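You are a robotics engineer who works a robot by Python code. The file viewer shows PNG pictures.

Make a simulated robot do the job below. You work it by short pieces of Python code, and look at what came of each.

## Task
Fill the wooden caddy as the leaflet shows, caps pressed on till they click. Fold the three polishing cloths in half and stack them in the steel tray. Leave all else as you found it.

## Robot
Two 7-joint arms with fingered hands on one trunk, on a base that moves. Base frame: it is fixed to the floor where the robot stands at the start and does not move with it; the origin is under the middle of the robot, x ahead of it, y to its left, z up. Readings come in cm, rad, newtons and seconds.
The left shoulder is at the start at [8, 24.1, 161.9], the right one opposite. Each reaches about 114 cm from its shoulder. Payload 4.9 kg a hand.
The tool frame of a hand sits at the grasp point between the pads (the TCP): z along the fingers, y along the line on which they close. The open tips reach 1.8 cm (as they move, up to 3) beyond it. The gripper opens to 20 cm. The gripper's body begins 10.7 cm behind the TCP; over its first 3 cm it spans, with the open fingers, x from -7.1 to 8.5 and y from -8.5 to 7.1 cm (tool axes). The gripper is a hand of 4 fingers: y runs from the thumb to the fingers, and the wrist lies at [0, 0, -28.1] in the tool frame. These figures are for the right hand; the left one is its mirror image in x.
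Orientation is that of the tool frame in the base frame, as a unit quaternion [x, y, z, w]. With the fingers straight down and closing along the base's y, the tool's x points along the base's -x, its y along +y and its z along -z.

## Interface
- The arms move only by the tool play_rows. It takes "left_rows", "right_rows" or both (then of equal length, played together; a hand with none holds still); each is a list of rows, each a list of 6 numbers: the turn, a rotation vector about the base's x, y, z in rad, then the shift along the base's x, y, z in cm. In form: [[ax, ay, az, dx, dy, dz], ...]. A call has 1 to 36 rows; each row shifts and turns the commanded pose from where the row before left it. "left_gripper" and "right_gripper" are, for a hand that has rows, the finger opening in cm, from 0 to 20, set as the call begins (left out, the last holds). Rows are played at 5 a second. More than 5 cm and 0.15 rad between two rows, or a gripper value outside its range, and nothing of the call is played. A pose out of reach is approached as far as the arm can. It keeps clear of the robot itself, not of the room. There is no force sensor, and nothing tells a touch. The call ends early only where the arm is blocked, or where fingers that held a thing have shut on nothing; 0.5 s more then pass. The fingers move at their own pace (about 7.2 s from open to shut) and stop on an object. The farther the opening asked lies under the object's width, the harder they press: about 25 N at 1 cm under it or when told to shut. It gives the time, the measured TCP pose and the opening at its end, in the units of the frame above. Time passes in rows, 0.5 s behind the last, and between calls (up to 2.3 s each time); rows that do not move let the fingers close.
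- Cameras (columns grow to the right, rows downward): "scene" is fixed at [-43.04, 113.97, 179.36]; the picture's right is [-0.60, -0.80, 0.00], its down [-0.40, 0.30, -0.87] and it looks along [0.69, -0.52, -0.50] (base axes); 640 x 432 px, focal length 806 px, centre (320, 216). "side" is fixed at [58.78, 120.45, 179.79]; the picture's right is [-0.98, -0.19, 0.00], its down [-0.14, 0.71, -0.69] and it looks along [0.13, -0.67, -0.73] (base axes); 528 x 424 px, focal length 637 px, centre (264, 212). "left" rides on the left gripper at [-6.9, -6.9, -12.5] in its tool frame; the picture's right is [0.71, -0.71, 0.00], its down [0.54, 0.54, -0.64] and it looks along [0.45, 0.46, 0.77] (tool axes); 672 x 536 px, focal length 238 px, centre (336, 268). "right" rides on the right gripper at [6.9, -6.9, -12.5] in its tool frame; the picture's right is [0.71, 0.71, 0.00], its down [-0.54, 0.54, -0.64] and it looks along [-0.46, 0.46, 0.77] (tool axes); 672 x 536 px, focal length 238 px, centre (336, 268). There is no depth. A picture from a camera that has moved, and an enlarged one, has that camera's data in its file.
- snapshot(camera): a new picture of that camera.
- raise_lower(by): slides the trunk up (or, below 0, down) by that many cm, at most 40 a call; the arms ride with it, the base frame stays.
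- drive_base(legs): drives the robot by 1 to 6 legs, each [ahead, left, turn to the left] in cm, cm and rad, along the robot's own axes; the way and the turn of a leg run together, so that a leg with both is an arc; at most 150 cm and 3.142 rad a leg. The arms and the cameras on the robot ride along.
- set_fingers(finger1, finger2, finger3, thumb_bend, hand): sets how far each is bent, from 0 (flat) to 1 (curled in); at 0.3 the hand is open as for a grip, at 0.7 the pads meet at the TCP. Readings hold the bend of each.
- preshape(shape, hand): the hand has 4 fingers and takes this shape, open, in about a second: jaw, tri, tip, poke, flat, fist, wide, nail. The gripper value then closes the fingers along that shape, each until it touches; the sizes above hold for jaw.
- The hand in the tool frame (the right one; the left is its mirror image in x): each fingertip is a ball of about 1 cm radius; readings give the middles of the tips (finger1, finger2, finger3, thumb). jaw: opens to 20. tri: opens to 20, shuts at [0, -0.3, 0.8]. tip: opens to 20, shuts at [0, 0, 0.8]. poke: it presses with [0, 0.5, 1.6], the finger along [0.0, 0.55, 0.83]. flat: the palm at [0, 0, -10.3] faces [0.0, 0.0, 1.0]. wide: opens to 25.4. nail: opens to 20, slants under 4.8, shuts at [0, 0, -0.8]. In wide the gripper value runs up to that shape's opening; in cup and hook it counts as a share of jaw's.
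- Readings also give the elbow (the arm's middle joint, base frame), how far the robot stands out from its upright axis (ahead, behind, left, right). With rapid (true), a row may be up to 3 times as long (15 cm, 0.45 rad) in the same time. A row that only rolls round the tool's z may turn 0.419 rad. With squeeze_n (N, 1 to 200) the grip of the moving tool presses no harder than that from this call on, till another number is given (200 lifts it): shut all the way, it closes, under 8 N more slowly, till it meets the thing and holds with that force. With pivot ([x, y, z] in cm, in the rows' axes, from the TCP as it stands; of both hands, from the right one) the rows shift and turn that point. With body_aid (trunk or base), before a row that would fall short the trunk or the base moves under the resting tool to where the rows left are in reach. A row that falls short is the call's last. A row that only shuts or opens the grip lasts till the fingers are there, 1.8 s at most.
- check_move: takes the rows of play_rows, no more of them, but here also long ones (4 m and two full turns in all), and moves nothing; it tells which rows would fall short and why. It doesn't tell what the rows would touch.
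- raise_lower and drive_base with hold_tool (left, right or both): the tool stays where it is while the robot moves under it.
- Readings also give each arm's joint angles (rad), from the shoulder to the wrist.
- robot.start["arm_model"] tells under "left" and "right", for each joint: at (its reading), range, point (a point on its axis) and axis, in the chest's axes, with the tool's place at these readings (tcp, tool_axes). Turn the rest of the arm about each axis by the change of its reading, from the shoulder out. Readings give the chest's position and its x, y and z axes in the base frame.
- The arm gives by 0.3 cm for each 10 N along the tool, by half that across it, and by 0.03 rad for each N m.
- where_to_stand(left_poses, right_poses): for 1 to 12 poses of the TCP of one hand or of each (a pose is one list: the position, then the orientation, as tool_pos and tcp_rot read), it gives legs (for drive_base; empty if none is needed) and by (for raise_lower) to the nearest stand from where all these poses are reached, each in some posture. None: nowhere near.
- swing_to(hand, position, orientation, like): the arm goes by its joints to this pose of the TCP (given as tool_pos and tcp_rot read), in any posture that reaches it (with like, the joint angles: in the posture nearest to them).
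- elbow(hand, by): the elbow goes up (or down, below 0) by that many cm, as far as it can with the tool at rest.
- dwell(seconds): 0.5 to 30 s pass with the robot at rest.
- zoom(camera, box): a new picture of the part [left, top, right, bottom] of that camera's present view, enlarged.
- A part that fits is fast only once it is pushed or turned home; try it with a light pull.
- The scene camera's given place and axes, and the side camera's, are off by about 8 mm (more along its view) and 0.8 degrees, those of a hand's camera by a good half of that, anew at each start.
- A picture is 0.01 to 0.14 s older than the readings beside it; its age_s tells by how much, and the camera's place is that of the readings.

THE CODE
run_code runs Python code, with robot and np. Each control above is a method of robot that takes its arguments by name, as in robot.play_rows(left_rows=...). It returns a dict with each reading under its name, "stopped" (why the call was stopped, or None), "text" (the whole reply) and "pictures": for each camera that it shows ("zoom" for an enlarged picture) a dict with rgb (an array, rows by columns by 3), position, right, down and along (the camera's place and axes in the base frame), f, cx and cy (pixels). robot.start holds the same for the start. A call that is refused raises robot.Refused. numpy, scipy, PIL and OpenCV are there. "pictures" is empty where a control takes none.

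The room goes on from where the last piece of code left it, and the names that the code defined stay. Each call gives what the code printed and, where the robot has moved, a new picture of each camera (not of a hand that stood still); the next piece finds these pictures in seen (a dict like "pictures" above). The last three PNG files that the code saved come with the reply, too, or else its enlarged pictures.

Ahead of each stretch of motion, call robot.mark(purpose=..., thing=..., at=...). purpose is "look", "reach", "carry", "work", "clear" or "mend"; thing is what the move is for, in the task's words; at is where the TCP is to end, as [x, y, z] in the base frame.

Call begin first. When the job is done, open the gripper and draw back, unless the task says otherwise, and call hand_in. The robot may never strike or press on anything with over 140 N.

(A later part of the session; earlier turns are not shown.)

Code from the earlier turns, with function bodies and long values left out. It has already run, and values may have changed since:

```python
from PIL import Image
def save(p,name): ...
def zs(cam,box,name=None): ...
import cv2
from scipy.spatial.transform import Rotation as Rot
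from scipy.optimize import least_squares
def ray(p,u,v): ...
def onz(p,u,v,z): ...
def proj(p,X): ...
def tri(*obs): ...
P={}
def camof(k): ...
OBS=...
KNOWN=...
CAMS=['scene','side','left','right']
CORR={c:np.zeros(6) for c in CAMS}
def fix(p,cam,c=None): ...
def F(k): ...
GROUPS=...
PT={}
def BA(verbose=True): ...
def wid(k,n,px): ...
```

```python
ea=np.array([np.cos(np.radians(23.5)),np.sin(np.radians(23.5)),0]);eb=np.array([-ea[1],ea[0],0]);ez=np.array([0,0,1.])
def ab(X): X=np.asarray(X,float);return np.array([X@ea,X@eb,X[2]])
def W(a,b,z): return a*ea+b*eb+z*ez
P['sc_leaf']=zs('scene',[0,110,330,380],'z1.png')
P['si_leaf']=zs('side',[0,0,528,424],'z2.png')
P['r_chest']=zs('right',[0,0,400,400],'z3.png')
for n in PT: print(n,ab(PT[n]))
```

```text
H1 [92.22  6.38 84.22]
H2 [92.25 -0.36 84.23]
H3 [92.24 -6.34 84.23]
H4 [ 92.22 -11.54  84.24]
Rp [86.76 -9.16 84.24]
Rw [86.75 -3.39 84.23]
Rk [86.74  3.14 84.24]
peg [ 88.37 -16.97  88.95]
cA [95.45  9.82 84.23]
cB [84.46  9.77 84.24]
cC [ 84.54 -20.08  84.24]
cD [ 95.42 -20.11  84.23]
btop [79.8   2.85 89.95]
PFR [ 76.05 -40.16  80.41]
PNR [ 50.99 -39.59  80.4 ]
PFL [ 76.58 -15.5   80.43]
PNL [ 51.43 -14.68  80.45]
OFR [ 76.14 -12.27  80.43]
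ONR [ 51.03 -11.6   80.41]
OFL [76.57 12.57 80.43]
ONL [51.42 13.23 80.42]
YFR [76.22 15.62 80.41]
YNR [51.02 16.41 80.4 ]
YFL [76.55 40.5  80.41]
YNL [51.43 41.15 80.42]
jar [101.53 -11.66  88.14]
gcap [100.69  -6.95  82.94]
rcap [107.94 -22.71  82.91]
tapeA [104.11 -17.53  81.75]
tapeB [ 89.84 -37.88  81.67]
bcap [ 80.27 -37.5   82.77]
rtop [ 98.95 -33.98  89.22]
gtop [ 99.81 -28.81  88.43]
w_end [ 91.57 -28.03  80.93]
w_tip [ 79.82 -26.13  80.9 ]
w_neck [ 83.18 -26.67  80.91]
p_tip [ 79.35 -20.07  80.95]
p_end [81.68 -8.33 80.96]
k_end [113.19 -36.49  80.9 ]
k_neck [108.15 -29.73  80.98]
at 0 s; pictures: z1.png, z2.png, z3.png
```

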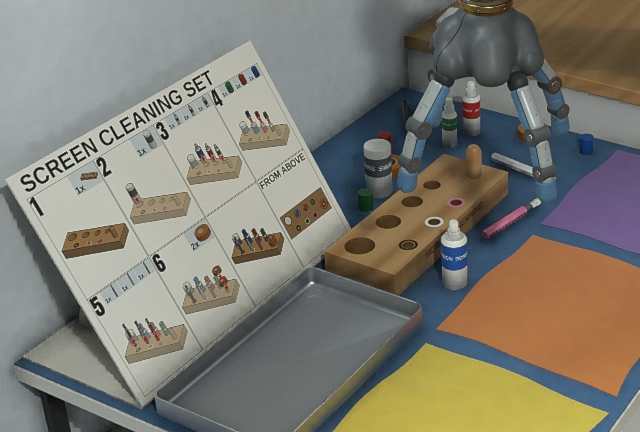

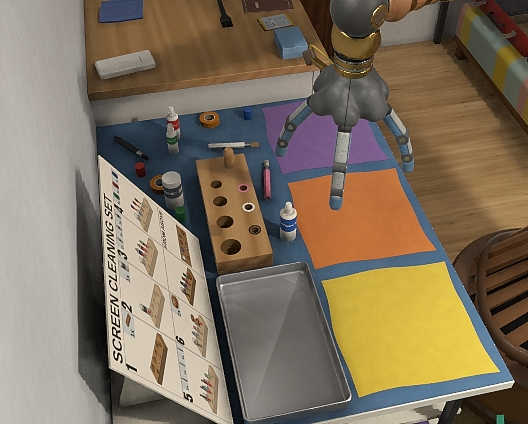

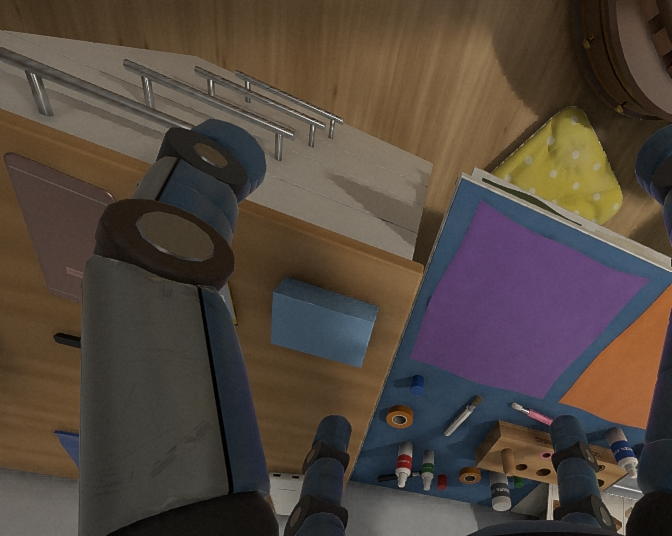

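```python
def T(*o):
    X,e=tri(*[(F(k),u,v) for k,u,v in o]);return X,e
def pr(n,*o):
    X,e=T(*o);print(n,X,'ab',ab(X),e);return X
pr('leaf topR',('sc_leaf',250,41),('si0',99,156))
pr('leaf topL',('sc_leaf',7,180),('si0',109,369))
print('leaf botL',ab(onz(F('sc_leaf'),141,408,80.3)))
print('leaf botR',ab(onz(F('sc_cad'),121,260,80.6)), ab(onz(F('si_cad'),160,420,80.6)))
pr('chest near corner',('sc0',463,184),('r_chest',424,266))
pr('chest far corner',('sc0',252,133),('si0',88,94))
pr('chest blue box',('sc0',424,155),('si0',280,52))
print('chest floor corner',ab(onz(F('r_chest'),433,162,0)),onz(F('r_chest'),433,162,0), 'other',onz(F('r_chest'),195,55,0),ab(onz(F('r_chest'),195,55,0)))
pr('shelf corner',('sc_cl1',533,287),('r_cl',218,13))
pr('tray FR',('sc_cl2',226,123),('si_cl2',21,178))
pr('tray NR',('sc_cl2',367,172),('si_cl2',170,154),('l_cl',212,92))
pr('tray NL',('sc_cl2',186,346),('si_cl2',243,385),('l_cl',125,449))
pr('tray FL',('sc_cl2',34,284),('si_cl2',68,418))
print('bed',onz(F('si0'),455,60,0),onz(F('si0'),528,130,0))
print('floor',onz(F('sc0'),640,142,0),onz(F('sc0'),530,125,0),onz(F('sc0'),640,432,0))
# finger joints of left hand
tcp=np.array([62.31,36.23,105.73])
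def onplane(p,u,v,n,X0):
    o,d=ray(p,u,v);return o+d*((X0-o)@n)/(d@n)
for nm,(u,v) in dict(f1_dip=(98,222),f1_pip=(120,177),f1_base=(178,105),f3_dip=(429,261),f3_pip=(415,212),f3_base=(372,130)).items():
    print(nm,onplane(F('si_hand'),u,v,np.array([0,1,0]),tcp+[0,1.2,0])-tcp)
```

```text
leaf topR [103.74  45.06 106.6 ] ab [113.1   -0.04 106.6 ] [0.01, 0.01]
leaf topL [ 87.33  83.43 106.35] ab [113.36  41.69 106.35] [0.12, 0.12]
leaf botL [98.45 41.82 80.3 ]
leaf botR [99.06 -0.8  80.6 ] [98.09 10.27 80.6 ]
chest near corner [ 70.14 -17.13  88.87] ab [ 57.49 -43.67  88.87] [0.55, 0.55]
chest far corner [125.11   7.13  89.28] ab [117.57 -43.35  89.28] [0.14, 0.14]
chest blue box [ 82.83 -15.34  92.04] ab [ 69.85 -47.09  92.04] [0.4, 0.4]
chest floor corner [ 62.02 -44.58   0.  ] [ 74.65 -16.16   0.  ] other [102.01 -78.64   0.  ] [  62.19 -112.8     0.  ]
shelf corner [ 63.16 -14.79  59.03] ab [ 52.02 -38.75  59.03] [0.94, 0.94]
tray FR [82.98 49.83 83.22] ab [95.97 12.61 83.22] [0.12, 0.12]
tray NR [67.13 42.73 82.83] ab [78.6  12.42 82.83] [0.19, 0.16, 0.14]
tray NL [55.52 69.66 82.96] ab [78.7  41.74 82.96] [0.18, 0.24, 0.19]
tray FL [71.65 76.37 82.68] ab [96.16 41.46 82.68] [0.03, 0.03]
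bed [  21.24 -164.19    0.  ] [  -9.77 -114.77    0.  ]
floor [ 159.68 -254.96   -0.  ] [ 208.94 -225.95    0.  ] [ 38.53 -72.09   0.  ]
f1_dip [10.58  1.2   2.03]
f1_pip [9.2  1.2  5.98]
f1_base [ 5.76  1.2  12.06]
f3_dip [-10.71   1.2    2.13]
f3_pip [-9.28  1.2   5.96]
f3_base [-5.91  1.2  11.8 ]
at 0 s; pictures: none, as the robot has not moved
```

```python
AM=robot.start['arm_model']
def fk(hand,q):
    m=AM[hand];R=np.eye(3);t=np.zeros(3);pts=[]
    for i in range(7):
        p=np.array(m['point'][i]);ax=np.array(m['axis'][i]);ax=ax/np.linalg.norm(ax)
        pts.append(R@p+t)
        Ri=Rot.from_rotvec(ax*(q[i]-m['at'][i])).as_matrix()
        t=R@(p-Ri@p)+t;R=R@Ri
    return R@np.array(m['tcp'])+t,R@np.array(m['tool_axes']).T,pts
def Rz(a): return Rot.from_rotvec([0,0,a]).as_matrix()
RD=np.diag([-1.,1,-1])
def down(yaw_deg): return Rz(np.radians(yaw_deg))@RD
def ik(hand,base,X,R,q0=None,n=1):
    bx,by,h,zc=base
    Rb=Rz(h);c=np.array([bx,by,zc])+Rb@np.array([1.0,0,0])
    Xc=Rb.T@(np.array(X)-c);Rc=Rb.T@R
    m=AM[hand];lo,hi=np.array(m['range']).T
    q0=np.array(m['at']) if q0 is None else np.array(q0)
    def r(q):
        x,Rr,_=fk(hand,q)
        return np.concatenate([x-Xc,30*Rot.from_matrix(Rr@Rc.T).as_rotvec(),0.03*(q-q0)])
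    s=least_squares(r,np.clip(q0,lo+.06,hi-.06),bounds=(lo+.05,hi-.05))
    x,Rr,pts=fk(hand,s.x)
    return s.x,np.linalg.norm(r(s.x)[:6]),Rb@pts[3]+c
print('cushion',[onz(F('r_floor'),u,v,z) for z in (2,6) for u,v in [(232,144),(245,150),(298,270),(125,230)]])
tg={'jar':[97.75,29.8,87],'H1':[82,42.6,94],'rcap':[108,22.2,82.5],'kb':[112.5,15,82],'blue':[72,34.4,87],'bcap':[88.6,-2.4,82.5],'jarup':[97.75,29.8,99]}
for base in [(3,0,-1.05,128),(17,-26,-.55,130),(22,-30,-.5,132),(22,-30,-.35,130)]:
    print(base)
    for n,X in tg.items():
        q,e,el=ik('left',base,X,down(-20));print('  ',n,q,round(e,2),el)
```

```text
cushion [array([35.64,  3.04,  2.  ]), array([34.19,  5.92,  2.  ]), array([37.03, 36.83,  2.  ]), array([62.22, -0.75,  2.  ]), array([36.42,  2.08,  6.  ]), array([35.01,  4.86,  6.  ]), array([37.75, 34.72,  6.  ]), array([62.08, -1.58,  6.  ])]
(3, 0, -1.05, 128)
   jar [ 0.82  1.18  1.28  1.23 -1.1  -1.69  0.31] 0.0 [ 69.72  -0.63 111.98]
   H1 [ 0.94  1.17  1.26  1.6  -1.16 -1.86 -0.14] 0.0 [ 70.01   4.23 111.81]
   rcap [ 0.93  1.24  1.26  0.71 -1.13 -1.51  0.67] 0.0 [ 71.03   3.84 114.76]
   kb [ 1.09  1.32  1.12  0.19 -1.09 -1.4   1.01] 0.33 [ 71.76  10.11 118.71]
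   blue [ 0.7   0.92  1.37  1.97 -1.   -1.96 -0.22] 0.0 [ 63.35  -3.87 101.57]
   bcap [ 0.1   0.99  1.4   1.69 -1.01 -1.77  0.59] 0.0 [ 53.51 -23.67 104.41]
   jarup [ 0.82  1.32  1.22  1.28 -1.22 -1.82  0.26] 0.0 [ 71.55  -1.13 118.23]
(17, -26, -0.55, 130)
   jar [ 0.54  1.12  1.26  1.27 -1.04 -1.7   0.07] 0.0 [ 77.55  -6.28 111.63]
   H1 [ 0.75  1.15  1.22  1.46 -1.1  -1.84 -0.3 ] 0.0 [ 76.48   2.48 113.05]
   rcap [ 0.53  1.15  1.26  0.94 -1.06 -1.56  0.37] 0.0 [ 78.22  -6.57 113.15]
   kb [ 0.48  1.18  1.25  0.82 -1.08 -1.52  0.52] 0.0 [ 78.71  -8.73 114.13]
   blue [ 0.57  0.88  1.31  1.85 -0.93 -1.94 -0.43] 0.0 [ 71.79  -5.09 102.35]
   bcap [-0.31  0.83  1.46  1.93 -0.88 -1.89  0.31] 0.0 [ 61.61 -32.15 100.17]
   jarup [ 0.54  1.25  1.19  1.33 -1.16 -1.84  0.02] 0.0 [ 79.77  -6.39 117.68]
(22, -30, -0.5, 132)
   jar [ 0.52  1.07  1.27  1.32 -1.01 -1.71 -0.01] 0.0 [ 80.63  -7.84 111.7 ]
   H1 [ 0.77  1.11  1.23  1.46 -1.07 -1.82 -0.37] 0.0 [ 79.11   2.07 113.68]
   rcap [ 0.48  1.1   1.27  1.05 -1.02 -1.57  0.26] 0.0 [ 81.35  -9.52 112.82]
   kb [ 0.41  1.11  1.27  0.98 -1.03 -1.54  0.4 ] 0.0 [ 81.76 -12.66 113.43]
   blue [ 0.61  0.84  1.32  1.83 -0.88 -1.93 -0.49] 0.0 [ 74.31  -5.23 102.99]
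   bcap [-0.38  0.74  1.52  2.01 -0.8  -1.92  0.25] 0.0 [ 63.54 -33.48  99.3 ]
   jarup [ 0.52  1.21  1.2   1.4  -1.14 -1.84 -0.07] 0.0 [ 83.14  -7.87 117.64]
(22, -30, -0.35, 130)
   jar [ 0.34  1.09  1.25  1.31 -1.03 -1.73  0.05] 0.0 [ 78.54  -6.73 110.83]
   H1 [ 0.57  1.13  1.21  1.48 -1.08 -1.86 -0.33] 0.0 [ 77.39   2.53 112.34]
   rcap [ 0.31  1.13  1.25  1.   -1.04 -1.58  0.33] 0.0 [ 79.26  -7.68 112.28]
   kb [ 0.25  1.15  1.25  0.9  -1.05 -1.55  0.48] 0.0 [ 79.7  -10.22 113.17]
   blue [ 0.39  0.86  1.31  1.87 -0.92 -1.96 -0.45] 0.0 [ 72.66  -4.92 101.84]
   bcap [-0.52  0.8   1.47  1.97 -0.86 -1.91  0.3 ] 0.0 [ 62.13 -32.29  99.28]
   jarup [ 0.34  1.23  1.18  1.37 -1.15 -1.86 -0.01] 0.0 [ 80.88  -6.7  116.85]
at 0 s; pictures: none, as the robot has not moved
```

```python
ST={}
def upd(r,show=True):
    ST.update({k:v for k,v in r.items() if k not in('pictures','text')})
    if r.get('stopped'): print('STOPPED:',r['stopped'])
    return r
def st(h='left'):
    print('t',ST['time'],h,ST[h+'_tool_pos'],'ab',ab(ST[h+'_tool_pos']),ST[h+'_tcp_rot'],'gap',ST[h+'_finger_gap'],ST[h+'_shape'],'bend',ST[h+'_bend'])
    print('  tips',ST[h+'_fingertips'],'q',ST[h+'_joint angles'],'el',ST[h+'_elbow'],'base',ST['robot x, y, heading'],'chest',ST['chest position'])
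robot.mark(purpose='reach',thing='swab jar (stand within reach of the caddy parts)',at=[62.3,36.2,105.7])
r=upd(robot.drive_base(legs=[[4,-12,-0.5],[24.3,-4.9,0]],hold_tool='left'));print(r['text'])
```

```text
time: 9.9
left_tool_pos: [61.79, 36.86, 105.66]
left_tcp_rot: [0.002, 1.0, -0.003, -0.002]
left_finger_gap: 19.99
left_shape: jaw
left_bend: [0.3, 0.3, 0.3, 0.3]
left_fingertips: [[-11.04, 0.01, 0.78], [0.06, 10.92, 0.78], [11.01, 0.03, 0.77], [0.01, -10.99, 0.79]]
left_joint angles: [0.625, 0.628, 1.417, 1.792, -0.648, -1.845, -0.126]
left_elbow: [63.9, -3.7, 126.1]
right_tool_pos: [66.85, -75.58, 106.85]
right_tcp_rot: [0.254, 0.967, 0.0, -0.001]
right_finger_gap: 19.99
right_shape: jaw
right_bend: [0.3, 0.3, 0.3, 0.3]
right_fingertips: [[10.92, -0.07, 0.77], [-0.03, 10.91, 0.79], [-10.96, 0.03, 0.78], [0.0, -10.98, 0.77]]
right_joint angles: [0.822, 0.862, -1.525, 1.698, 0.869, -1.686, -0.754]
right_elbow: [26.1, -84.9, 132.9]
trunk travel left (down, up): [-63.7, 20.3]
robot x, y, heading: [18.88, -28.08, -0.514]
stands out: [77.0, 30.0, 88.0, 55.0]
chest position: [19.47, -27.85, 161.9]
chest axes: [[0.8715, -0.4904, -0.0031], [0.4904, 0.8715, -0.0014], [0.0034, -0.0002, 1.0]]
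at 10 s; pictures: scene, right, left, side
```

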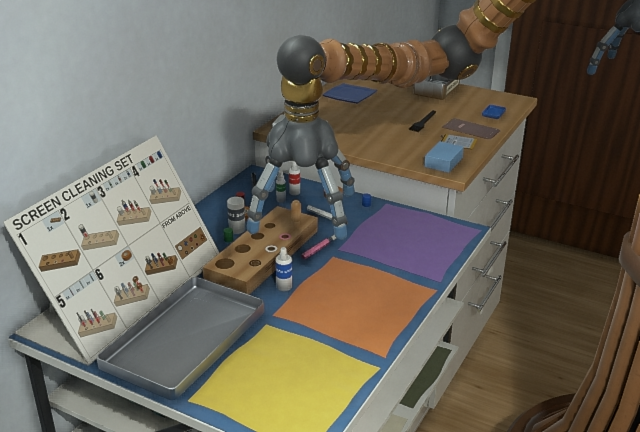

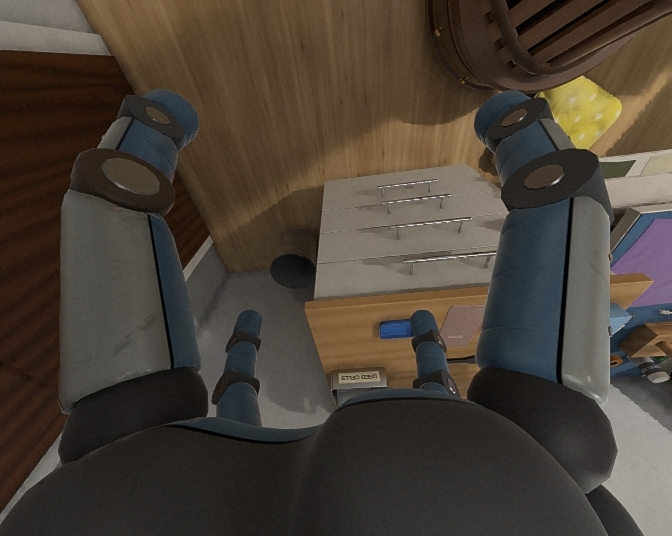

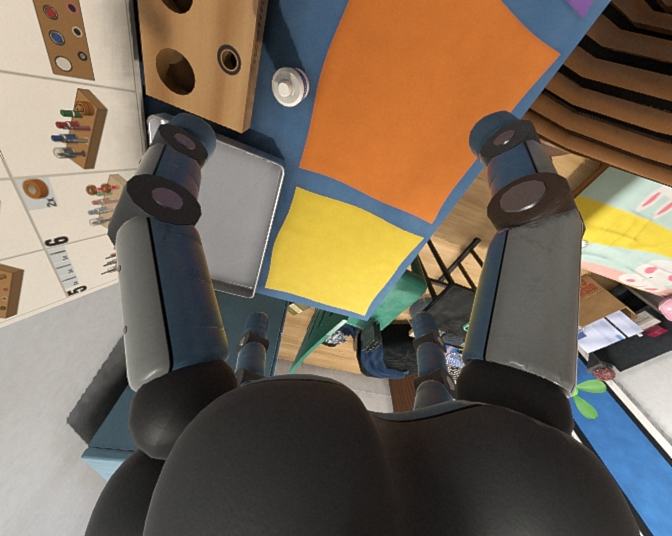

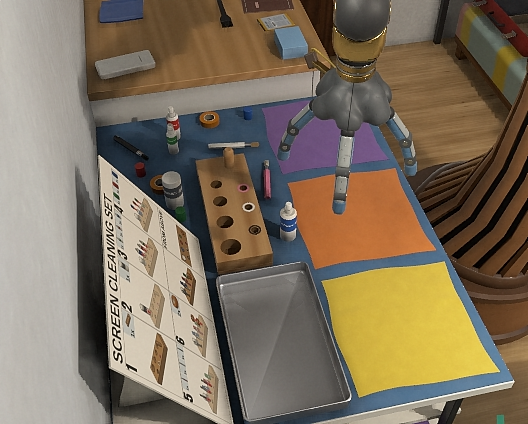

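```python
from scipy.spatial.transform import Slerp
from scipy.interpolate import PchipInterpolator
def pose(h='left'): return np.array(ST[h+'_tool_pos'],float),Rot.from_quat(ST[h+'_tcp_rot']).as_matrix()
def mkpath(X0,R0,wps,v=3.5,w=0.12,n=None,blend=3.0):
    # wps: list of (X,R or None); rounded corners, eased speed
    Xs=[np.array(X0,float)];Rs=[R0]
    for X,R in wps: Xs.append(np.array(X,float));Rs.append(Rs[-1] if R is None else R)
    seg=[max(np.linalg.norm(Xs[i+1]-Xs[i])/v,Rot.from_matrix(Rs[i+1]@Rs[i].T).magnitude()/w,1e-3) for i in range(len(Xs)-1)]
    s=np.concatenate([[0],np.cumsum(seg)]);L=s[-1]
    N=600;ss=np.linspace(0,L,N)
    XX=np.stack([np.interp(ss,s,np.array(Xs)[:,j]) for j in range(3)],1)
    for i in range(1,len(Xs)-1):
        d=min(blend/v,seg[i-1]/2,seg[i]/2)
        m=(ss>s[i]-d)&(ss<s[i]+d);t=((ss[m]-(s[i]-d))/(2*d))[:,None]
        A=Xs[i]+(Xs[i-1]-Xs[i])*d/seg[i-1];B=Xs[i]+(Xs[i+1]-Xs[i])*d/seg[i]
        XX[m]=(1-t)**2*A+2*t*(1-t)*Xs[i]+t**2*B
    sl=Slerp(s,Rot.from_matrix(Rs))
    if n is None: n=int(np.ceil(L))+(2 if L>2 else 1 if L>0.6 else 0)
    n=max(n,1)
    sp=np.ones(n)
    if n>=5: sp[0]=sp[-1]=0.35;sp[1]=sp[-2]=0.75
    elif n>=3: sp[0]=sp[-1]=0.55
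    tt=np.minimum(np.concatenate([[0],np.cumsum(sp)])/sp.sum()*L,L)
    Xp=np.stack([np.interp(tt,ss,XX[:,j]) for j in range(3)],1);Rp=sl(tt)
    return [list(map(float,np.concatenate([(Rp[i+1]*Rp[i].inv()).as_rotvec(),Xp[i+1]-Xp[i]]))) for i in range(n)]
CMD={}
def go(wps,grip=None,h='left',v=3.5,w=0.12,n=None,blend=3.0,pad=0,pre=0,show=True,usecmd=False,**kw):
    X0,R0=CMD[h] if (usecmd and h in CMD) else pose(h)
    rows=[[0.]*6]*pre+mkpath(X0,R0,wps,v,w,n,blend)+[[0.]*6]*pad
    while rows:
        a={h+'_rows':rows[:36]};rows=rows[36:]
        if grip is not None: a[h+'_gripper']=grip
        r=upd(robot.play_rows(**a,**kw))
        if r['stopped']: break
    Rl=R0
    for X,R in wps: Rl=Rl if R is None else R
    CMD[h]=(np.array(wps[-1][0],float),Rl)
    if show: st(h)
    return r
def hold(n=3,grip=None,h='left',show=True,**kw):
    a={h+'_rows':[[0.]*6]*n}
    if grip is not None: a[h+'_gripper']=grip
    r=upd(robot.play_rows(**a,**kw))
    if show: st(h)
    return r
P['l1']=zs('left',[130,0,330,160]);P['l1f']=robot.snapshot(camera='left')['pictures']['left']
R_A=down(-21.5)
robot.mark(purpose='reach',thing='swab jar',at=list(W(89,-4,103)))
r=go([(W(89,-4,103),R_A)],grip=12)
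```

```text
t 12.6 left [83.15, 31.77, 103.08] ab [ 88.92  -4.02 103.08] [0.187, 0.982, 0.001, -0.001] gap 12.01 jaw bend [0.46, 0.46, 0.46, 0.46]
  tips [[-6.95, -0.02, 0.74], [0.03, 6.89, 0.81], [6.97, -0.02, 0.85], [-0.07, -7.04, 0.84]] q [0.513, 0.707, 1.246, 1.484, -0.668, -1.71, -0.07] el [67.8, -6.8, 128.8] base [18.87, -28.08, -0.514] chest [19.55, -27.92, 161.91]
at 13 s; pictures: scene, left, side, 040_zoom.png
```

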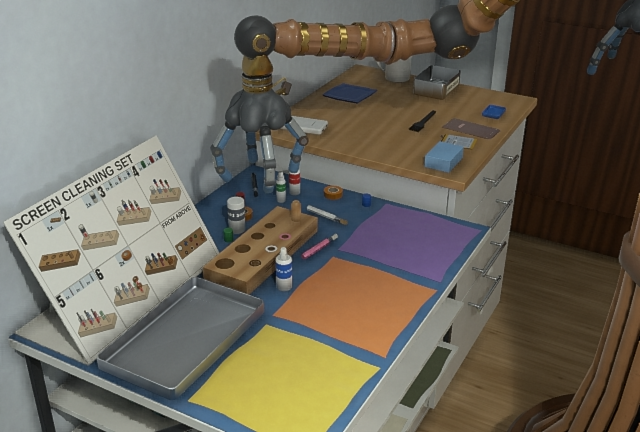

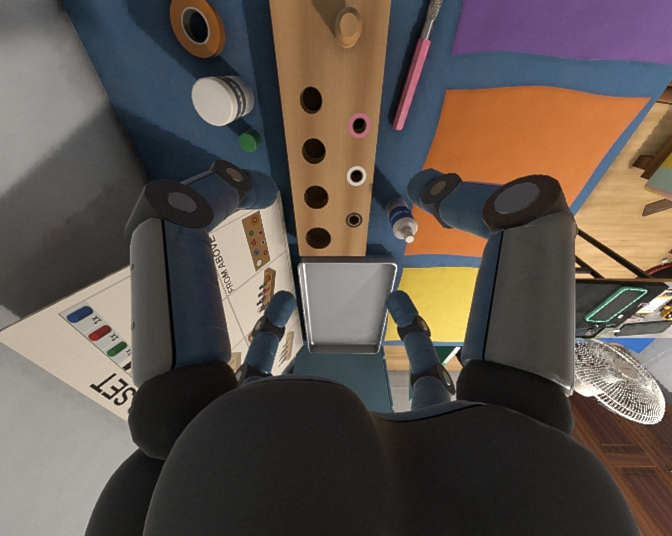

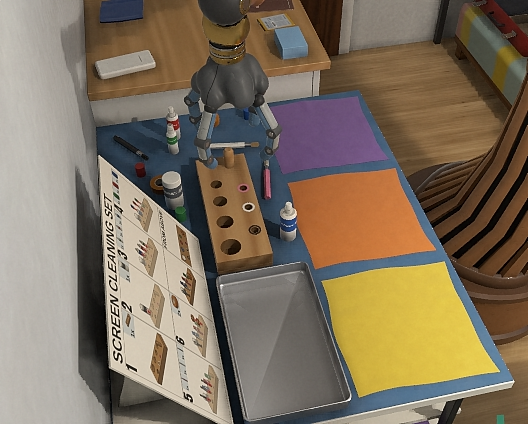

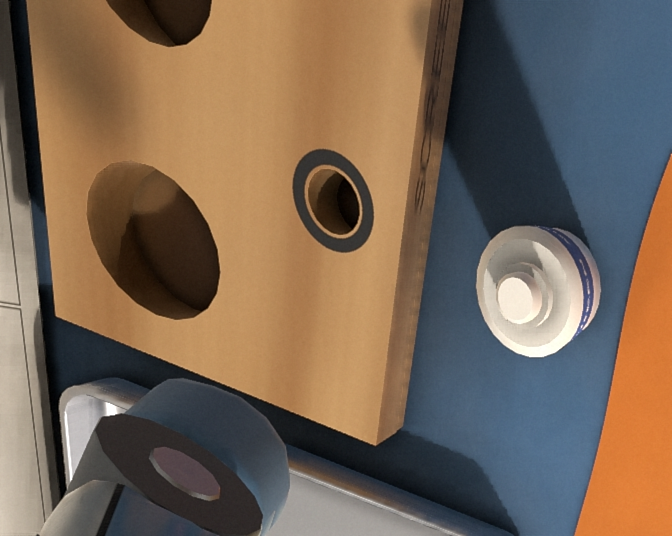

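```python
from scipy.ndimage import map_coordinates, gaussian_filter
def circ(C,r,n=72,R=None,ang=None):
    t=np.linspace(0,2*np.pi,n,endpoint=False) if ang is None else np.radians(ang)
    pts=np.stack([r*np.cos(t),r*np.sin(t),0*t],1)
    if R is not None: pts=pts@R.T
    return np.array(C)+pts
def fitcircle(p,C,r,search=0.25,fixr=False,ang=None,it=3,sign=0):
    img=np.stack([gaussian_filter(np.asarray(p['rgb'],float)[...,c],1.0) for c in range(3)],-1);H,Wd=img.shape[:2]
    C=np.array(C,float)
    ang=np.arange(0,360,4.) if ang is None else np.array(ang,float)
    for k in range(it):
        ds=np.linspace(-search,search,61);E=[]
        for a in ang:
            d=np.array([np.cos(np.radians(a)),np.sin(np.radians(a)),0])
            uv=proj(p,C+np.outer(r+ds,d))
            if uv.min()<2 or uv[:,0].max()>Wd-3 or uv[:,1].max()>H-3: continue
            val=np.stack([map_coordinates(img[...,c],[uv[:,1]-0.5,uv[:,0]-0.5],order=1) for c in range(3)],1)
            gr=np.gradient(val,axis=0);g=np.linalg.norm(gr,axis=1)
            if sign: g=g*(np.sign(gr.sum(1))==sign)
            j=np.argmax(g)
            if j in(0,60) or g[j]<=0: continue
            m=g>0.7*g[j];lo=hi=j
            while lo>0 and m[lo-1]:lo-=1
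            while hi<60 and m[hi+1]:hi+=1
            E.append(C+(r+np.average(ds[lo:hi+1],weights=g[lo:hi+1]))*d)
        E=np.array(E)
        s=least_squares(lambda x:np.linalg.norm(E[:,:2]-x[:2],axis=1)-(r if fixr else x[2]),[C[0],C[1],r],loss='cauchy',f_scale=0.02)
        C[:2]=s.x[:2];r=r if fixr else s.x[2];search=max(search*0.6,0.1)
    e=np.abs(s.fun)
    return C,r,float(np.median(e)),float((e<0.04).sum()/len(ang))
def overlay(p,curves,name,pts=(),scale=1):
    im=np.ascontiguousarray(np.asarray(p['rgb']).astype(np.uint8))
    if scale!=1: im=cv2.resize(im,None,fx=scale,fy=scale,interpolation=cv2.INTER_CUBIC)
    for c in curves:
        uv=proj(p,c)*scale-0.5
        for q in uv:
            if np.all(np.abs(q)<5000): cv2.circle(im,(int(round(q[0])),int(round(q[1]))),0,(0,255,0),1)
    for X in pts:
        q=proj(p,X)*scale-0.5;cv2.drawMarker(im,(int(round(q[0])),int(round(q[1]))),(255,0,0),cv2.MARKER_CROSS,8,1)
    Image.fromarray(im).save(name)
P['l2']=zs('left',[270,70,420,260]);P['l2b']=zs('left',[150,0,380,165])
RAD={'H1':2.07,'H2':1.77,'H3':1.51,'H4':1.26,'Rp':1.3,'Rw':1.3,'Rk':1.3}
overlay(F('l2'),[circ(PT[n],RAD[n]) for n in RAD],'z1.png')
overlay(F('l1'),[circ(PT[n],RAD[n]) for n in RAD],'z2.png',pts=[PT['btop'],PT['cA'],PT['cB']])
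overlay(F('l2b'),[circ(PT['jar'],1.95),circ(PT['gcap'],1.1),circ(PT['tapeA'],2.42),circ(PT['peg'],0.65)],'z3.png')
```

```text
at 13 s; pictures: z1.png, z2.png, z3.png
```

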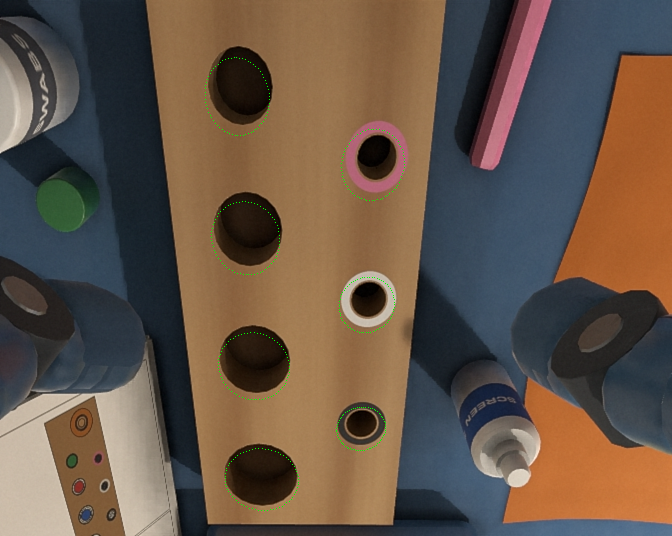

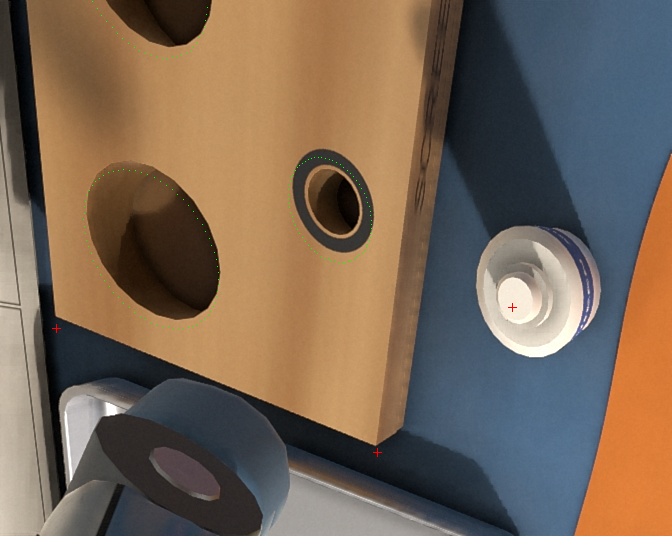

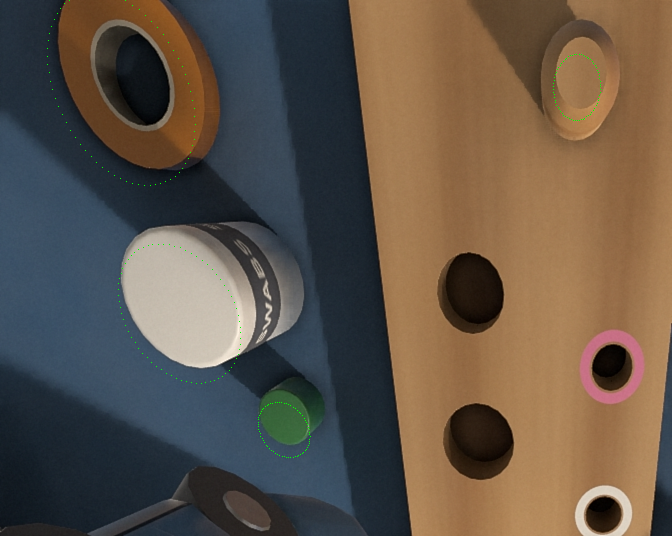

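```python
EP={k:0 for k in P}
for k in ['l1','l1f','l2','l2b']: EP[k]=1
DR=np.zeros(3)   # epoch0 -> current frame
PIV=np.array([88,25,0.])
def drift(p,d):
    R=Rz(d[2]);q=dict(p)
    q['position']=R@(np.array(p['position'])-PIV)+PIV+[d[0],d[1],0]
    for a in('right','down','along'): q[a]=R@np.array(p[a])
    return q
def isold(k): return camof(k) in('scene','side') or EP.get(k,1)==0
def F(k):
    p=fix(P[k],camof(k))
    return drift(p,DR) if isold(k) else p
KNOWN_OLD=list(KNOWN);KNOWN=[]
from scipy.sparse import lil_matrix
def BA(verbose=False):
    global DR
    names=list(OBS);keys=sorted({k for n in names for k,_,_ in OBS[n]}|{k[1] for k in KNOWN_OLD+KNOWN})
    hk=[k for k in keys if not isold(k)]
    # small per-view pose error of the arm
    views=sorted({tuple(np.round(P[k]['position'],2)) for k in hk});vi={k:views.index(tuple(np.round(P[k]['position'],2))) for k in hk}
    n0=24+3+2;nv=len(views)
    x0=np.concatenate([CORR[c] for c in CAMS]+[DR,[80.4,84.2]]+[np.zeros(3*nv)]+[PT[n] if n in PT else tri(*[(F(k),u,v) for k,u,v in OBS[n]])[0] for n in names])
    bykey={k:[(i,u,v) for i,n in enumerate(names) for kk,u,v in OBS[n] if kk==k] for k in keys}
    bykey={k:(np.array([o[0] for o in b],int),np.array([o[1:] for o in b],float).reshape(-1,2)) for k,b in bykey.items()}
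    def res(x,det=False):
        cs={c:x[6*i:6*i+6] for i,c in enumerate(CAMS)};d=x[24:27];dv=x[n0:n0+3*nv].reshape(-1,3);pts=x[n0+3*nv:].reshape(-1,3)
        r=[];D=[];raw={}
        for k in keys:
            p=fix(P[k],camof(k),cs[camof(k)]);raw[k]=p
            if isold(k): p=drift(p,d)
            else: p=dict(p);p['position']=p['position']+dv[vi[k]]
            idx,uv=bykey[k]
            if len(idx)==0: continue
            e=proj(p,pts[idx])-uv;dist=np.linalg.norm(pts[idx]-p['position'],axis=1)
            s=np.hypot(0.8,(0.03 if isold(k) else 0.015)*p['f']/dist)
            r.append((e/s[:,None]).ravel())
            if det: D+=[(names[i],k,ee*dd/p['f']) for i,ee,dd in zip(idx,e,dist)]
        for X,k,u,v,s in KNOWN_OLD+KNOWN:
            p=raw[k];e=(proj(p,X)-[u,v])*np.linalg.norm(np.array(X)-p['position'])/p['f']
            r.append(e/s);D.append(('known',k,e))
        for c in CAMS:
            s=1 if c in('scene','side') else 0.55
            r+=[cs[c][:3]/(np.array([0.6,0.6,1.0])*s),cs[c][3:]/(0.011*s)]
        r+=[d/[1,1,0.01],dv.ravel()/0.04]
        for j,g in enumerate(GROUPS):
            r.append(np.array([pts[names.index(n)][2]-x[27+j] for n in GROUPS[g]])/(0.06 if j==0 else 0.02))
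        return D if det else np.concatenate(r)
    s=least_squares(res,x0,loss='soft_l1',f_scale=2,x_scale='jac',max_nfev=25)
    x=s.x;DR=x[24:27].copy()
    for i,c in enumerate(CAMS): CORR[c]=x[6*i:6*i+6].copy()
    sd=np.sqrt(np.diag(np.linalg.pinv(s.jac.T@s.jac)))
    for i,n in enumerate(names):
        j=n0+3*nv+3*i;PT[n]=x[j:j+3].copy()
        if verbose is True or (verbose and n in verbose): print(n,PT[n],'ab',ab(PT[n]),sd[j:j+3])
    print('planes',x[27:29],sd[27:29],'cost',round(s.cost,1),'drift',DR[:2],np.degrees(DR[2]))
    print('left',CORR['left'][:3],np.degrees(CORR['left'][3:]),'sd',sd[12:15],np.degrees(sd[15:18]))
    print('view offsets',x[n0:n0+3*nv].reshape(-1,3)[-6:].tolist().__repr__()[:0],np.abs(x[n0:n0+3*nv]).max())
    for n,k,e in res(x,True):
        if np.linalg.norm(e)>0.12: print('res',n,k,e)
def addcirc(k,n,r,C=None,**kw):
    p=F(k);C,r2,e,fr=fitcircle(p,PT[n] if C is None else C,r,**kw)
    print(k,n,C,'d',C-PT[n] if n in PT else '','r %.3f e %.3f frac %.2f'%(r2,e,fr))
    u,v=proj(p,C);OBS[n]=[o for o in OBS.get(n,[]) if o[0]!=k]+[(k,u,v)]
    return C,r2
sh=W(-0.08,-0.38,0)
for n in RAD: addcirc('l2',n,RAD[n],PT[n]+sh,search=0.18)
for n in ['H1','Rk']: addcirc('l1',n,RAD[n],PT[n]+sh,search=0.18)
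OBS['btop'].append(('l1',515,299));OBS['cA'].append(('l1',55,317));OBS['cB'].append(('l1',376,445))
OBS['OFR'].append(('l2',622,55));OBS['OFL'].append(('l2',504,522))
OBS['peg'].append(('l2b',581,78))
addcirc('l2b','tapeA',1.27,onz(F('l2b'),133,76,PT['tapeA'][2]),search=0.1)
addcirc('l2b','gcap',1.08,onz(F('l2b'),285,418,PT['gcap'][2]),search=0.12)
OBS['jar'].append(('l2b',183,296))
BA(['H1','H2','H3','H4','Rp','Rw','Rk','jar','gcap','tapeA','peg','btop'])
```

```text
l2 H1 [82.18 42.33 84.22] d [ 0.16 -0.29  0.  ] r 2.030 e 0.008 frac 1.00
l2 H2 [84.83 36.08 84.23] d [ 0.09 -0.37  0.  ] r 1.736 e 0.006 frac 1.00
l2 H3 [87.16 30.57 84.23] d [ 0.04 -0.4   0.  ] r 1.489 e 0.005 frac 1.00
l2 H4 [89.18 25.81 84.24] d [ 0.01 -0.38  0.  ] r 1.242 e 0.005 frac 0.97
l2 Rp [83.2  25.87 84.24] d [-0.02 -0.33  0.  ] r 1.280 e 0.004 frac 1.00
l2 Rw [80.95 31.2  84.23] d [ 0.04 -0.28  0.  ] r 1.286 e 0.004 frac 1.00
l2 Rk [78.42 37.18 84.24] d [ 0.12 -0.29  0.  ] r 1.267 e 0.005 frac 1.00
l1 H1 [82.07 42.34 84.22] d [ 0.04 -0.28  0.  ] r 2.030 e 0.007 frac 0.99
l1 Rk [78.33 37.19 84.24] d [ 0.04 -0.28  0.  ] r 1.267 e 0.003 frac 1.00
l2b tapeA [102.16  24.83  81.75] d [-0.3  -0.61  0.  ] r 1.219 e 0.004 frac 1.00
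l2b gcap [95.18 33.26 82.94] d [ 0.07 -0.52  0.  ] r 1.070 e 0.007 frac 0.92
H1 [82.12 42.34 84.19] ab [92.19  6.08 84.19] [0.12 0.16 0.14]
H2 [84.78 36.11 84.19] ab [92.14 -0.69 84.19] [0.12 0.15 0.14]
H3 [87.12 30.58 84.19] ab [92.09 -6.69 84.19] [0.12 0.15 0.14]
H4 [89.13 25.79 84.2 ] ab [ 92.02 -11.89  84.2 ] [0.12 0.14 0.14]
Rp [83.15 25.85 84.2 ] ab [86.57 -9.45 84.2 ] [0.11 0.14 0.14]
Rw [80.88 31.2  84.2 ] ab [86.61 -3.64 84.2 ] [0.11 0.14 0.14]
Rk [78.35 37.18 84.2 ] ab [86.68  2.86 84.2 ] [0.11 0.15 0.14]
peg [87.72 19.39 88.89] ab [ 88.18 -17.2   88.89] [0.11 0.13 0.15]
btop [72.07 34.19 89.91] ab [79.73  2.62 89.91] [0.11 0.14 0.14]
jar [97.77 29.22 88.05] ab [101.32 -12.19  88.05] [0.13 0.16 0.15]
gcap [95.17 33.3  82.86] ab [100.55  -7.41  82.86] [0.13 0.16 0.15]
tapeA [102.25  24.83  81.68] ab [103.67 -18.    81.68] [0.14 0.16 0.16]
planes [80.38 84.2 ] [0.14 0.14] cost 56.0 drift [-0.06 -0.36] -0.5461844323876796
left [-0.26 -0.18 -0.92] [ 0.29 -0.28  0.13] sd [0.13 0.18 0.11] [0.13 0.14 0.12]
view offsets  0.04411791592107107
res OFR r_cl [-0.15  0.  ]
res cA sc_cad [-0.12 -0.09]
res tapeA si_a [0.27 0.05]
res ONR si_cl1 [-0.08 -0.11]
res known si_hand [-0.02 -0.13]
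res known si_hand [-0.15  0.06]
res known sc_hand [ 0.16 -0.08]
at 13 s; pictures: none, as the robot has not moved
```

```python
robot.mark(purpose='reach',thing='swab jar',at=[97.8,29.2,87.1])
r=upd(robot.raise_lower(by=-22,hold_tool='left'));st()
J=PT['jar'].copy()
r=go([([J[0],J[1],97],R_A),([J[0],J[1],92.5],None)],grip=6.5)
P['l3']=zs('left',[220,80,450,330])
overlay(F('l3'),[circ(PT['jar'],1.95),circ(PT['gcap'],1.1),circ(PT['tapeA'],2.42)],'z1.png')
P['sc_h2']=zs('scene',[180,100,330,250],'z2.png')
```

```text
t 16.4 left [83.1, 31.8, 103.18] ab [ 88.89  -3.97 103.18] [0.187, 0.982, 0.001, -0.001] gap 12.01 jaw bend [0.46, 0.46, 0.46, 0.46]
  tips [[-6.95, -0.02, 0.74], [0.03, 6.89, 0.81], [6.97, -0.02, 0.85], [-0.07, -7.04, 0.84]] q [0.545, 0.956, 1.122, 1.719, -0.955, -2.019, -0.267] el [75.1, -5.8, 115.7] base [18.87, -28.08, -0.514] chest [19.48, -27.9, 139.97]
t 18.4 left [97.79, 29.18, 92.4] ab [101.31 -12.23  92.4 ] [0.187, 0.982, -0.001, 0.001] gap 6.46 jaw bend [0.57, 0.57, 0.57, 0.57]
  tips [[-4.2, -0.05, 0.76], [0.0, 4.26, 0.78], [4.24, -0.02, 0.83], [-0.04, -4.24, 0.79]] q [0.499, 1.084, 1.318, 1.265, -1.025, -1.642, 0.026] el [77.8, -7.3, 120.0] base [18.87, -28.08, -0.514] chest [19.54, -27.92, 139.94]
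at 19 s; pictures: scene, right, left, side, z1.png, z2.png
```

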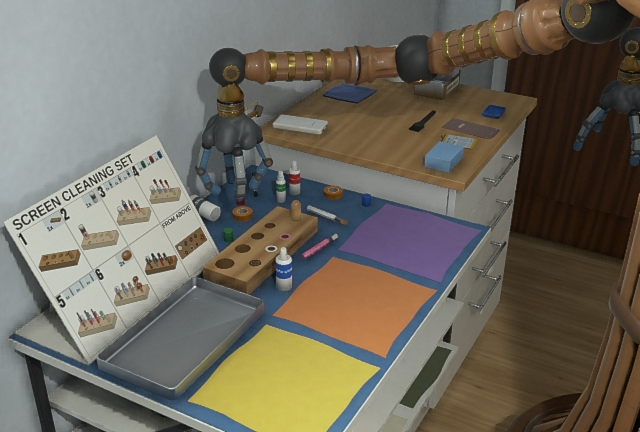

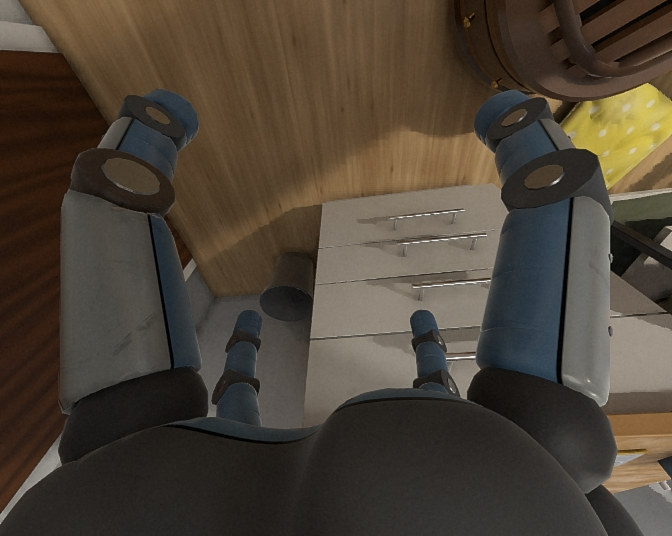

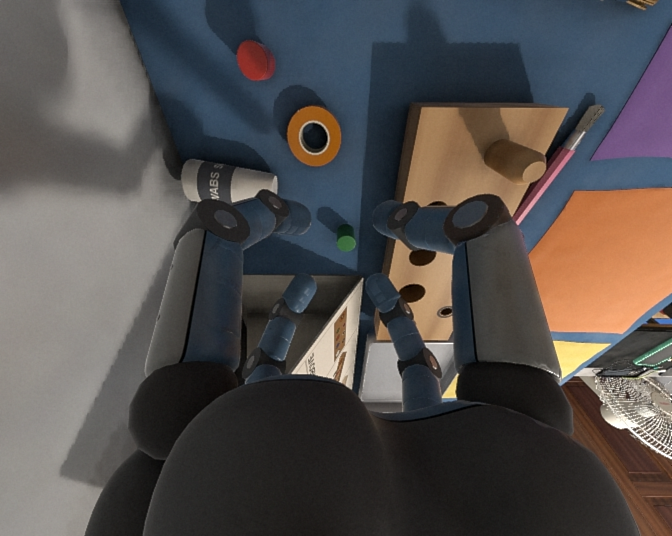

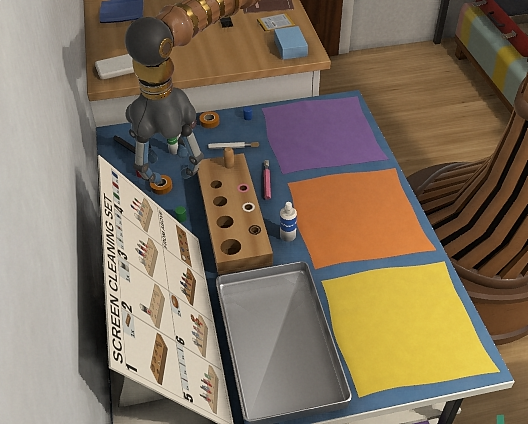

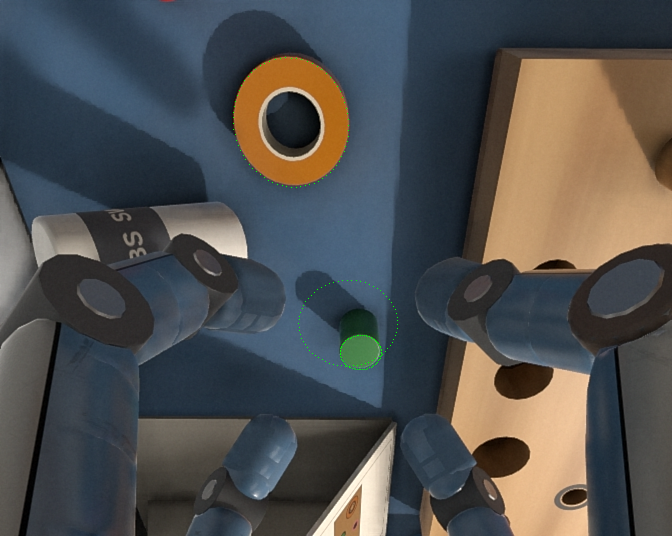

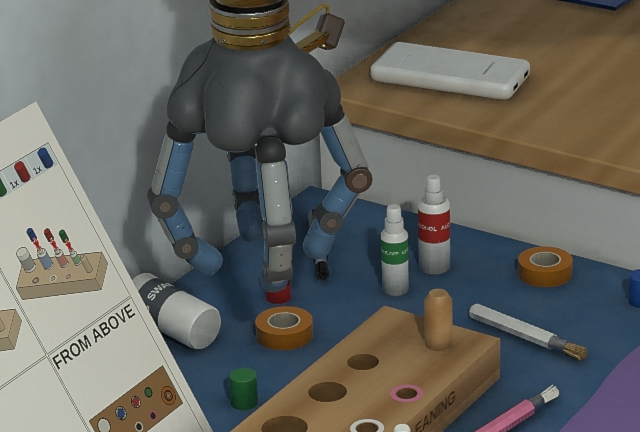

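```python
rows=np.array(mkpath([83.1,31.8,103.18],R_A,[([J[0],J[1],97],R_A),([J[0],J[1],92.5],None)]))
print(np.cumsum(rows[:,3:],0)+[83.1,31.8,103.18]);print(r['text'])
P['l3b']=zs('left',[140,130,320,260],'z1.png')
P['sc_j']=zs('scene',[175,180,265,245],'z2.png')
P['si_j']=zs('side',[90,130,200,230],'z3.png')
for k in ['l3','l3b']: EP[k]=1
```

```text
[[ 84.16  31.61 102.73]
 [ 86.43  31.22 101.78]
 [ 89.46  30.68 100.5 ]
 [ 92.48  30.15  99.23]
 [ 95.51  29.62  97.95]
 [ 97.57  29.26  96.02]
 [ 97.77  29.22  93.66]
 [ 97.77  29.22  92.5 ]]
time: 18.4
left_tool_pos: [97.79, 29.18, 92.4]
left_tcp_rot: [0.187, 0.982, -0.001, 0.001]
left_finger_gap: 6.46
left_shape: jaw
left_bend: [0.57, 0.57, 0.57, 0.57]
left_fingertips: [[-4.2, -0.05, 0.76], [0.0, 4.26, 0.78], [4.24, -0.02, 0.83], [-0.04, -4.24, 0.79]]
left_joint angles: [0.499, 1.084, 1.318, 1.265, -1.025, -1.642, 0.026]
left_elbow: [77.8, -7.3, 120.0]
right_tool_pos: [66.82, -75.62, 84.85]
right_tcp_rot: [0.254, 0.967, 0.0, -0.001]
right_finger_gap: 19.99
right_shape: jaw
right_bend: [0.3, 0.3, 0.3, 0.3]
right_fingertips: [[10.92, -0.07, 0.77], [-0.03, 10.91, 0.79], [-10.96, 0.03, 0.78], [0.0, -10.98, 0.77]]
right_joint angles: [0.824, 0.86, -1.524, 1.7, 0.867, -1.688, -0.756]
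right_elbow: [26.0, -84.9, 110.9]
left joints allow a turn about the tool's z of: [4.014, -2.967]
trunk travel left (down, up): [-41.7, 42.3]
robot x, y, heading: [18.87, -28.08, -0.514]
stands out: [77.0, 30.0, 98.0, 55.0]
chest position: [19.54, -27.92, 139.94]
chest axes: [[0.8714, -0.4905, -0.0043], [0.4905, 0.8715, -0.0015], [0.0045, -0.0008, 1.0]]
at 19 s; pictures: z1.png, z2.png, z3.png
```

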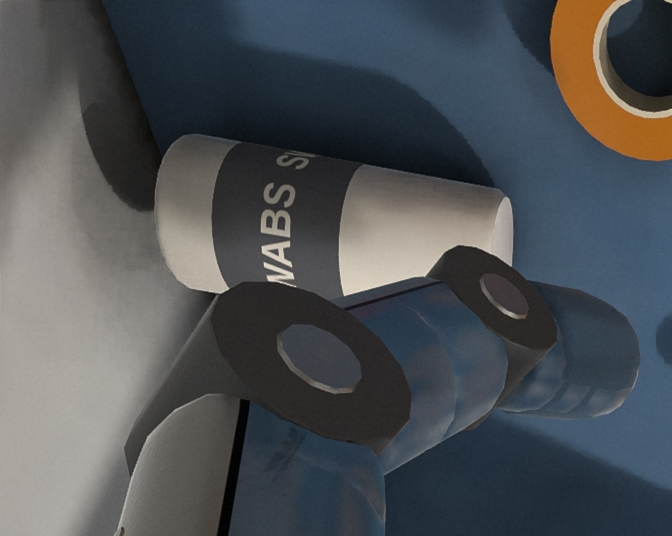

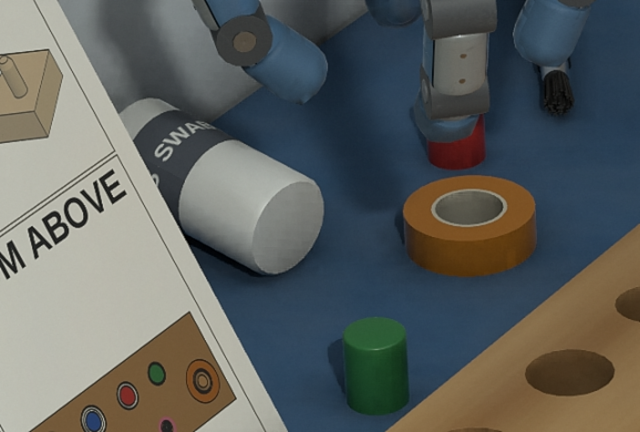

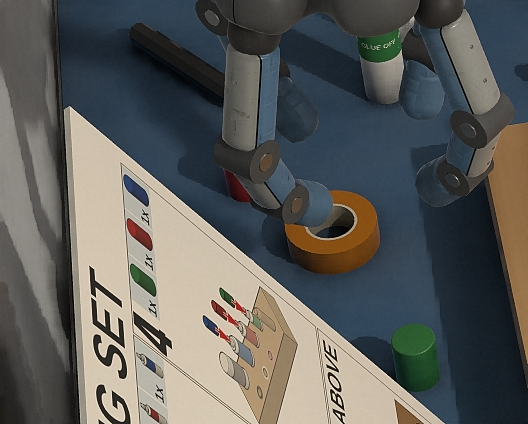

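```python
def axcirc(C,d,r,n=90):
    d=np.array(d,float)/np.linalg.norm(d);u=np.cross(d,[0,0,1.]);
    if np.linalg.norm(u)<1e-3:u=np.array([1.,0,0])
    u/=np.linalg.norm(u);w=np.cross(u,d);t=np.linspace(0,2*np.pi,n,endpoint=False)
    return np.array(C)+r*(np.outer(np.cos(t),u)+np.outer(np.sin(t),w))
addcirc('l3','tapeA',1.22,search=0.1);addcirc('l3','gcap',1.07,search=0.1)
OBS['tapeA']=[o for o in OBS['tapeA'] if o[0]!='si_a']+[('sc_j',468,208),('si_j',331,218)]
OBS['gcap']+=[('sc_j',375,334)]
OBS['cD'].append(('l3',521,58))
BA(['tapeA','gcap','cD'])
Bc=onz(F('sc_j'),287,227,82.3);print('bottom centre',Bc,ab(Bc))
print('wall foot',ab(onz(F('l3b'),103,0,80.35)),ab(onz(F('l3b'),152,145,80.35)))
for nm,(u,v) in dict(lidtop=(185,135),bot=(497,189),band1=(238,143),band2=(362,165)).items(): print(nm,ab(onz(F('l3b'),u,v,83.2)))
for ang in [3]:
    d=Rz(np.radians(ang))@ea
    cs=[axcirc(Bc+d*s,d,1.93) for s in (0.15,3.5,6.0,7.55)]
    overlay(F('l3b'),cs,'z1.png');overlay(F('sc_j'),cs,'z2.png')
```

```text
l3 tapeA [102.26  24.77  81.68] d [ 0.01 -0.06  0.  ] r 1.223 e 0.005 frac 0.99
l3 gcap [95.22 33.23 82.86] d [ 0.06 -0.06  0.  ] r 1.069 e 0.007 frac 0.99
cD [95.58 19.11 84.16] ab [ 95.27 -20.58  84.16] [0.11 0.14 0.14]
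gcap [95.25 33.31 82.84] ab [100.63  -7.44  82.84] [0.12 0.15 0.15]
tapeA [102.3   24.8   81.68] ab [103.71 -18.05  81.68] [0.12 0.15 0.15]
planes [80.34 84.17] [0.14 0.14] cost 53.9 drift [-0.06 -0.35] -0.5231001417033977
left [-0.31 -0.15 -0.97] [ 0.29 -0.29  0.18] sd [0.13 0.18 0.11] [0.12 0.14 0.1 ]
view offsets  0.027816306127734874
res ONR l0 [-0.12  0.01]
res OFR r_cl [-0.13  0.01]
res cA sc_cad [-0.12 -0.08]
res ONR si_cl1 [-0.07 -0.11]
res tapeA si_j [0.02 0.17]
res known si_hand [-0.02 -0.15]
res known si_hand [-0.18  0.05]
res known sc_hand [ 0.21 -0.09]
bottom centre [104.18  31.38  82.3 ] [108.05 -12.76  82.3 ]
wall foot [117.21 -19.15  80.35] [117.43 -15.77  80.35]
lidtop [114.77 -16.77  83.2 ]
bot [107.55 -15.47  83.2 ]
band1 [113.57 -16.58  83.2 ]
band2 [110.74 -16.06  83.2 ]
at 19 s; pictures: z1.png, z2.png
```

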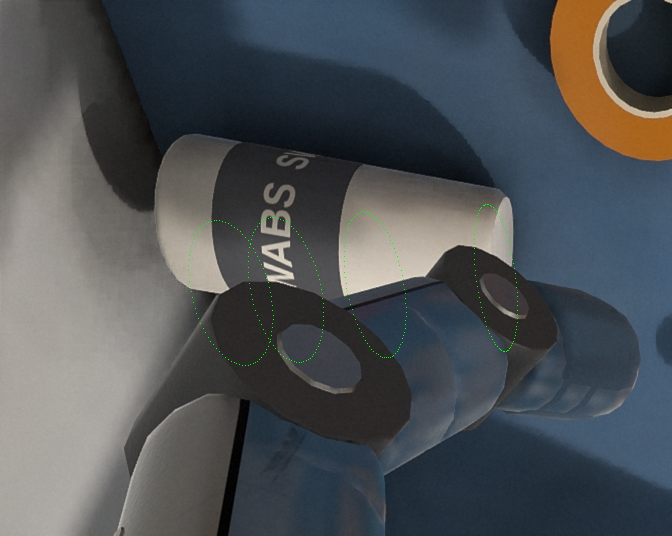

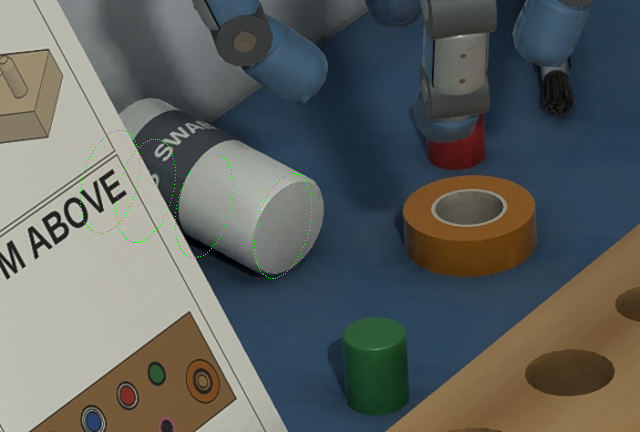

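```python
def toolcam(p,X,R):
    q=dict(p);q['position']=R.T@(np.array(p['position'])-X)
    for a in('right','down','along'): q[a]=R.T@np.array(p[a])
    return q
X,R=pose();P['l3f']=robot.snapshot(camera='left')['pictures']['left']
TC=toolcam(F('l3f'),X,R);print(TC['position'])
for b,pts in {0.3:[(162,197),(184,140),(517,197),(504,140)],0.46:[(183,201),(231,176),(520,200),(441,187)],0.57:[(225,221),(273,203),(472,213),(402,215)]}.items():
    print(b,[onplane(TC,*pts[i],np.array([0,1.,0]),np.array([0,-1.15,0])) for i in(0,1)],[onplane(TC,*pts[i],np.array([1.,0,0]),np.array([-1.15,0,0])) for i in(2,3)])
P['sc_h3']=zs('scene',[190,105,290,205],'z1.png')
for ang,B in [(-10,W(107.9,-13.55,82.28))]:
    d=Rz(np.radians(ang))@ea
    cs=[axcirc(B+d*s,d,1.93) for s in (0.15,3.2,6.05,7.55)]
    overlay(F('l3b'),cs,'z2.png');overlay(F('sc_j'),cs,'z3.png')
```

```text
[ -7.67  -7.18 -13.18]
0.3 [array([-9.42, -1.15, -6.02]), array([-10.61,  -1.15,  -2.21])] [array([-1.15, -9.08, -5.6 ]), array([ -1.15, -10.49,  -2.15])]
0.46 [array([-8.97, -1.15, -5.6 ]), array([-8.49, -1.15, -2.15])] [array([-1.15, -9.06, -5.81]), array([-1.15, -7.63, -2.03])]
0.57 [array([-7.59, -1.15, -5.2 ]), array([-6.31, -1.15, -1.64])] [array([-1.15, -7.82, -4.97]), array([-1.15, -5.45, -1.84])]
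at 19 s; pictures: z1.png, z2.png, z3.png
```

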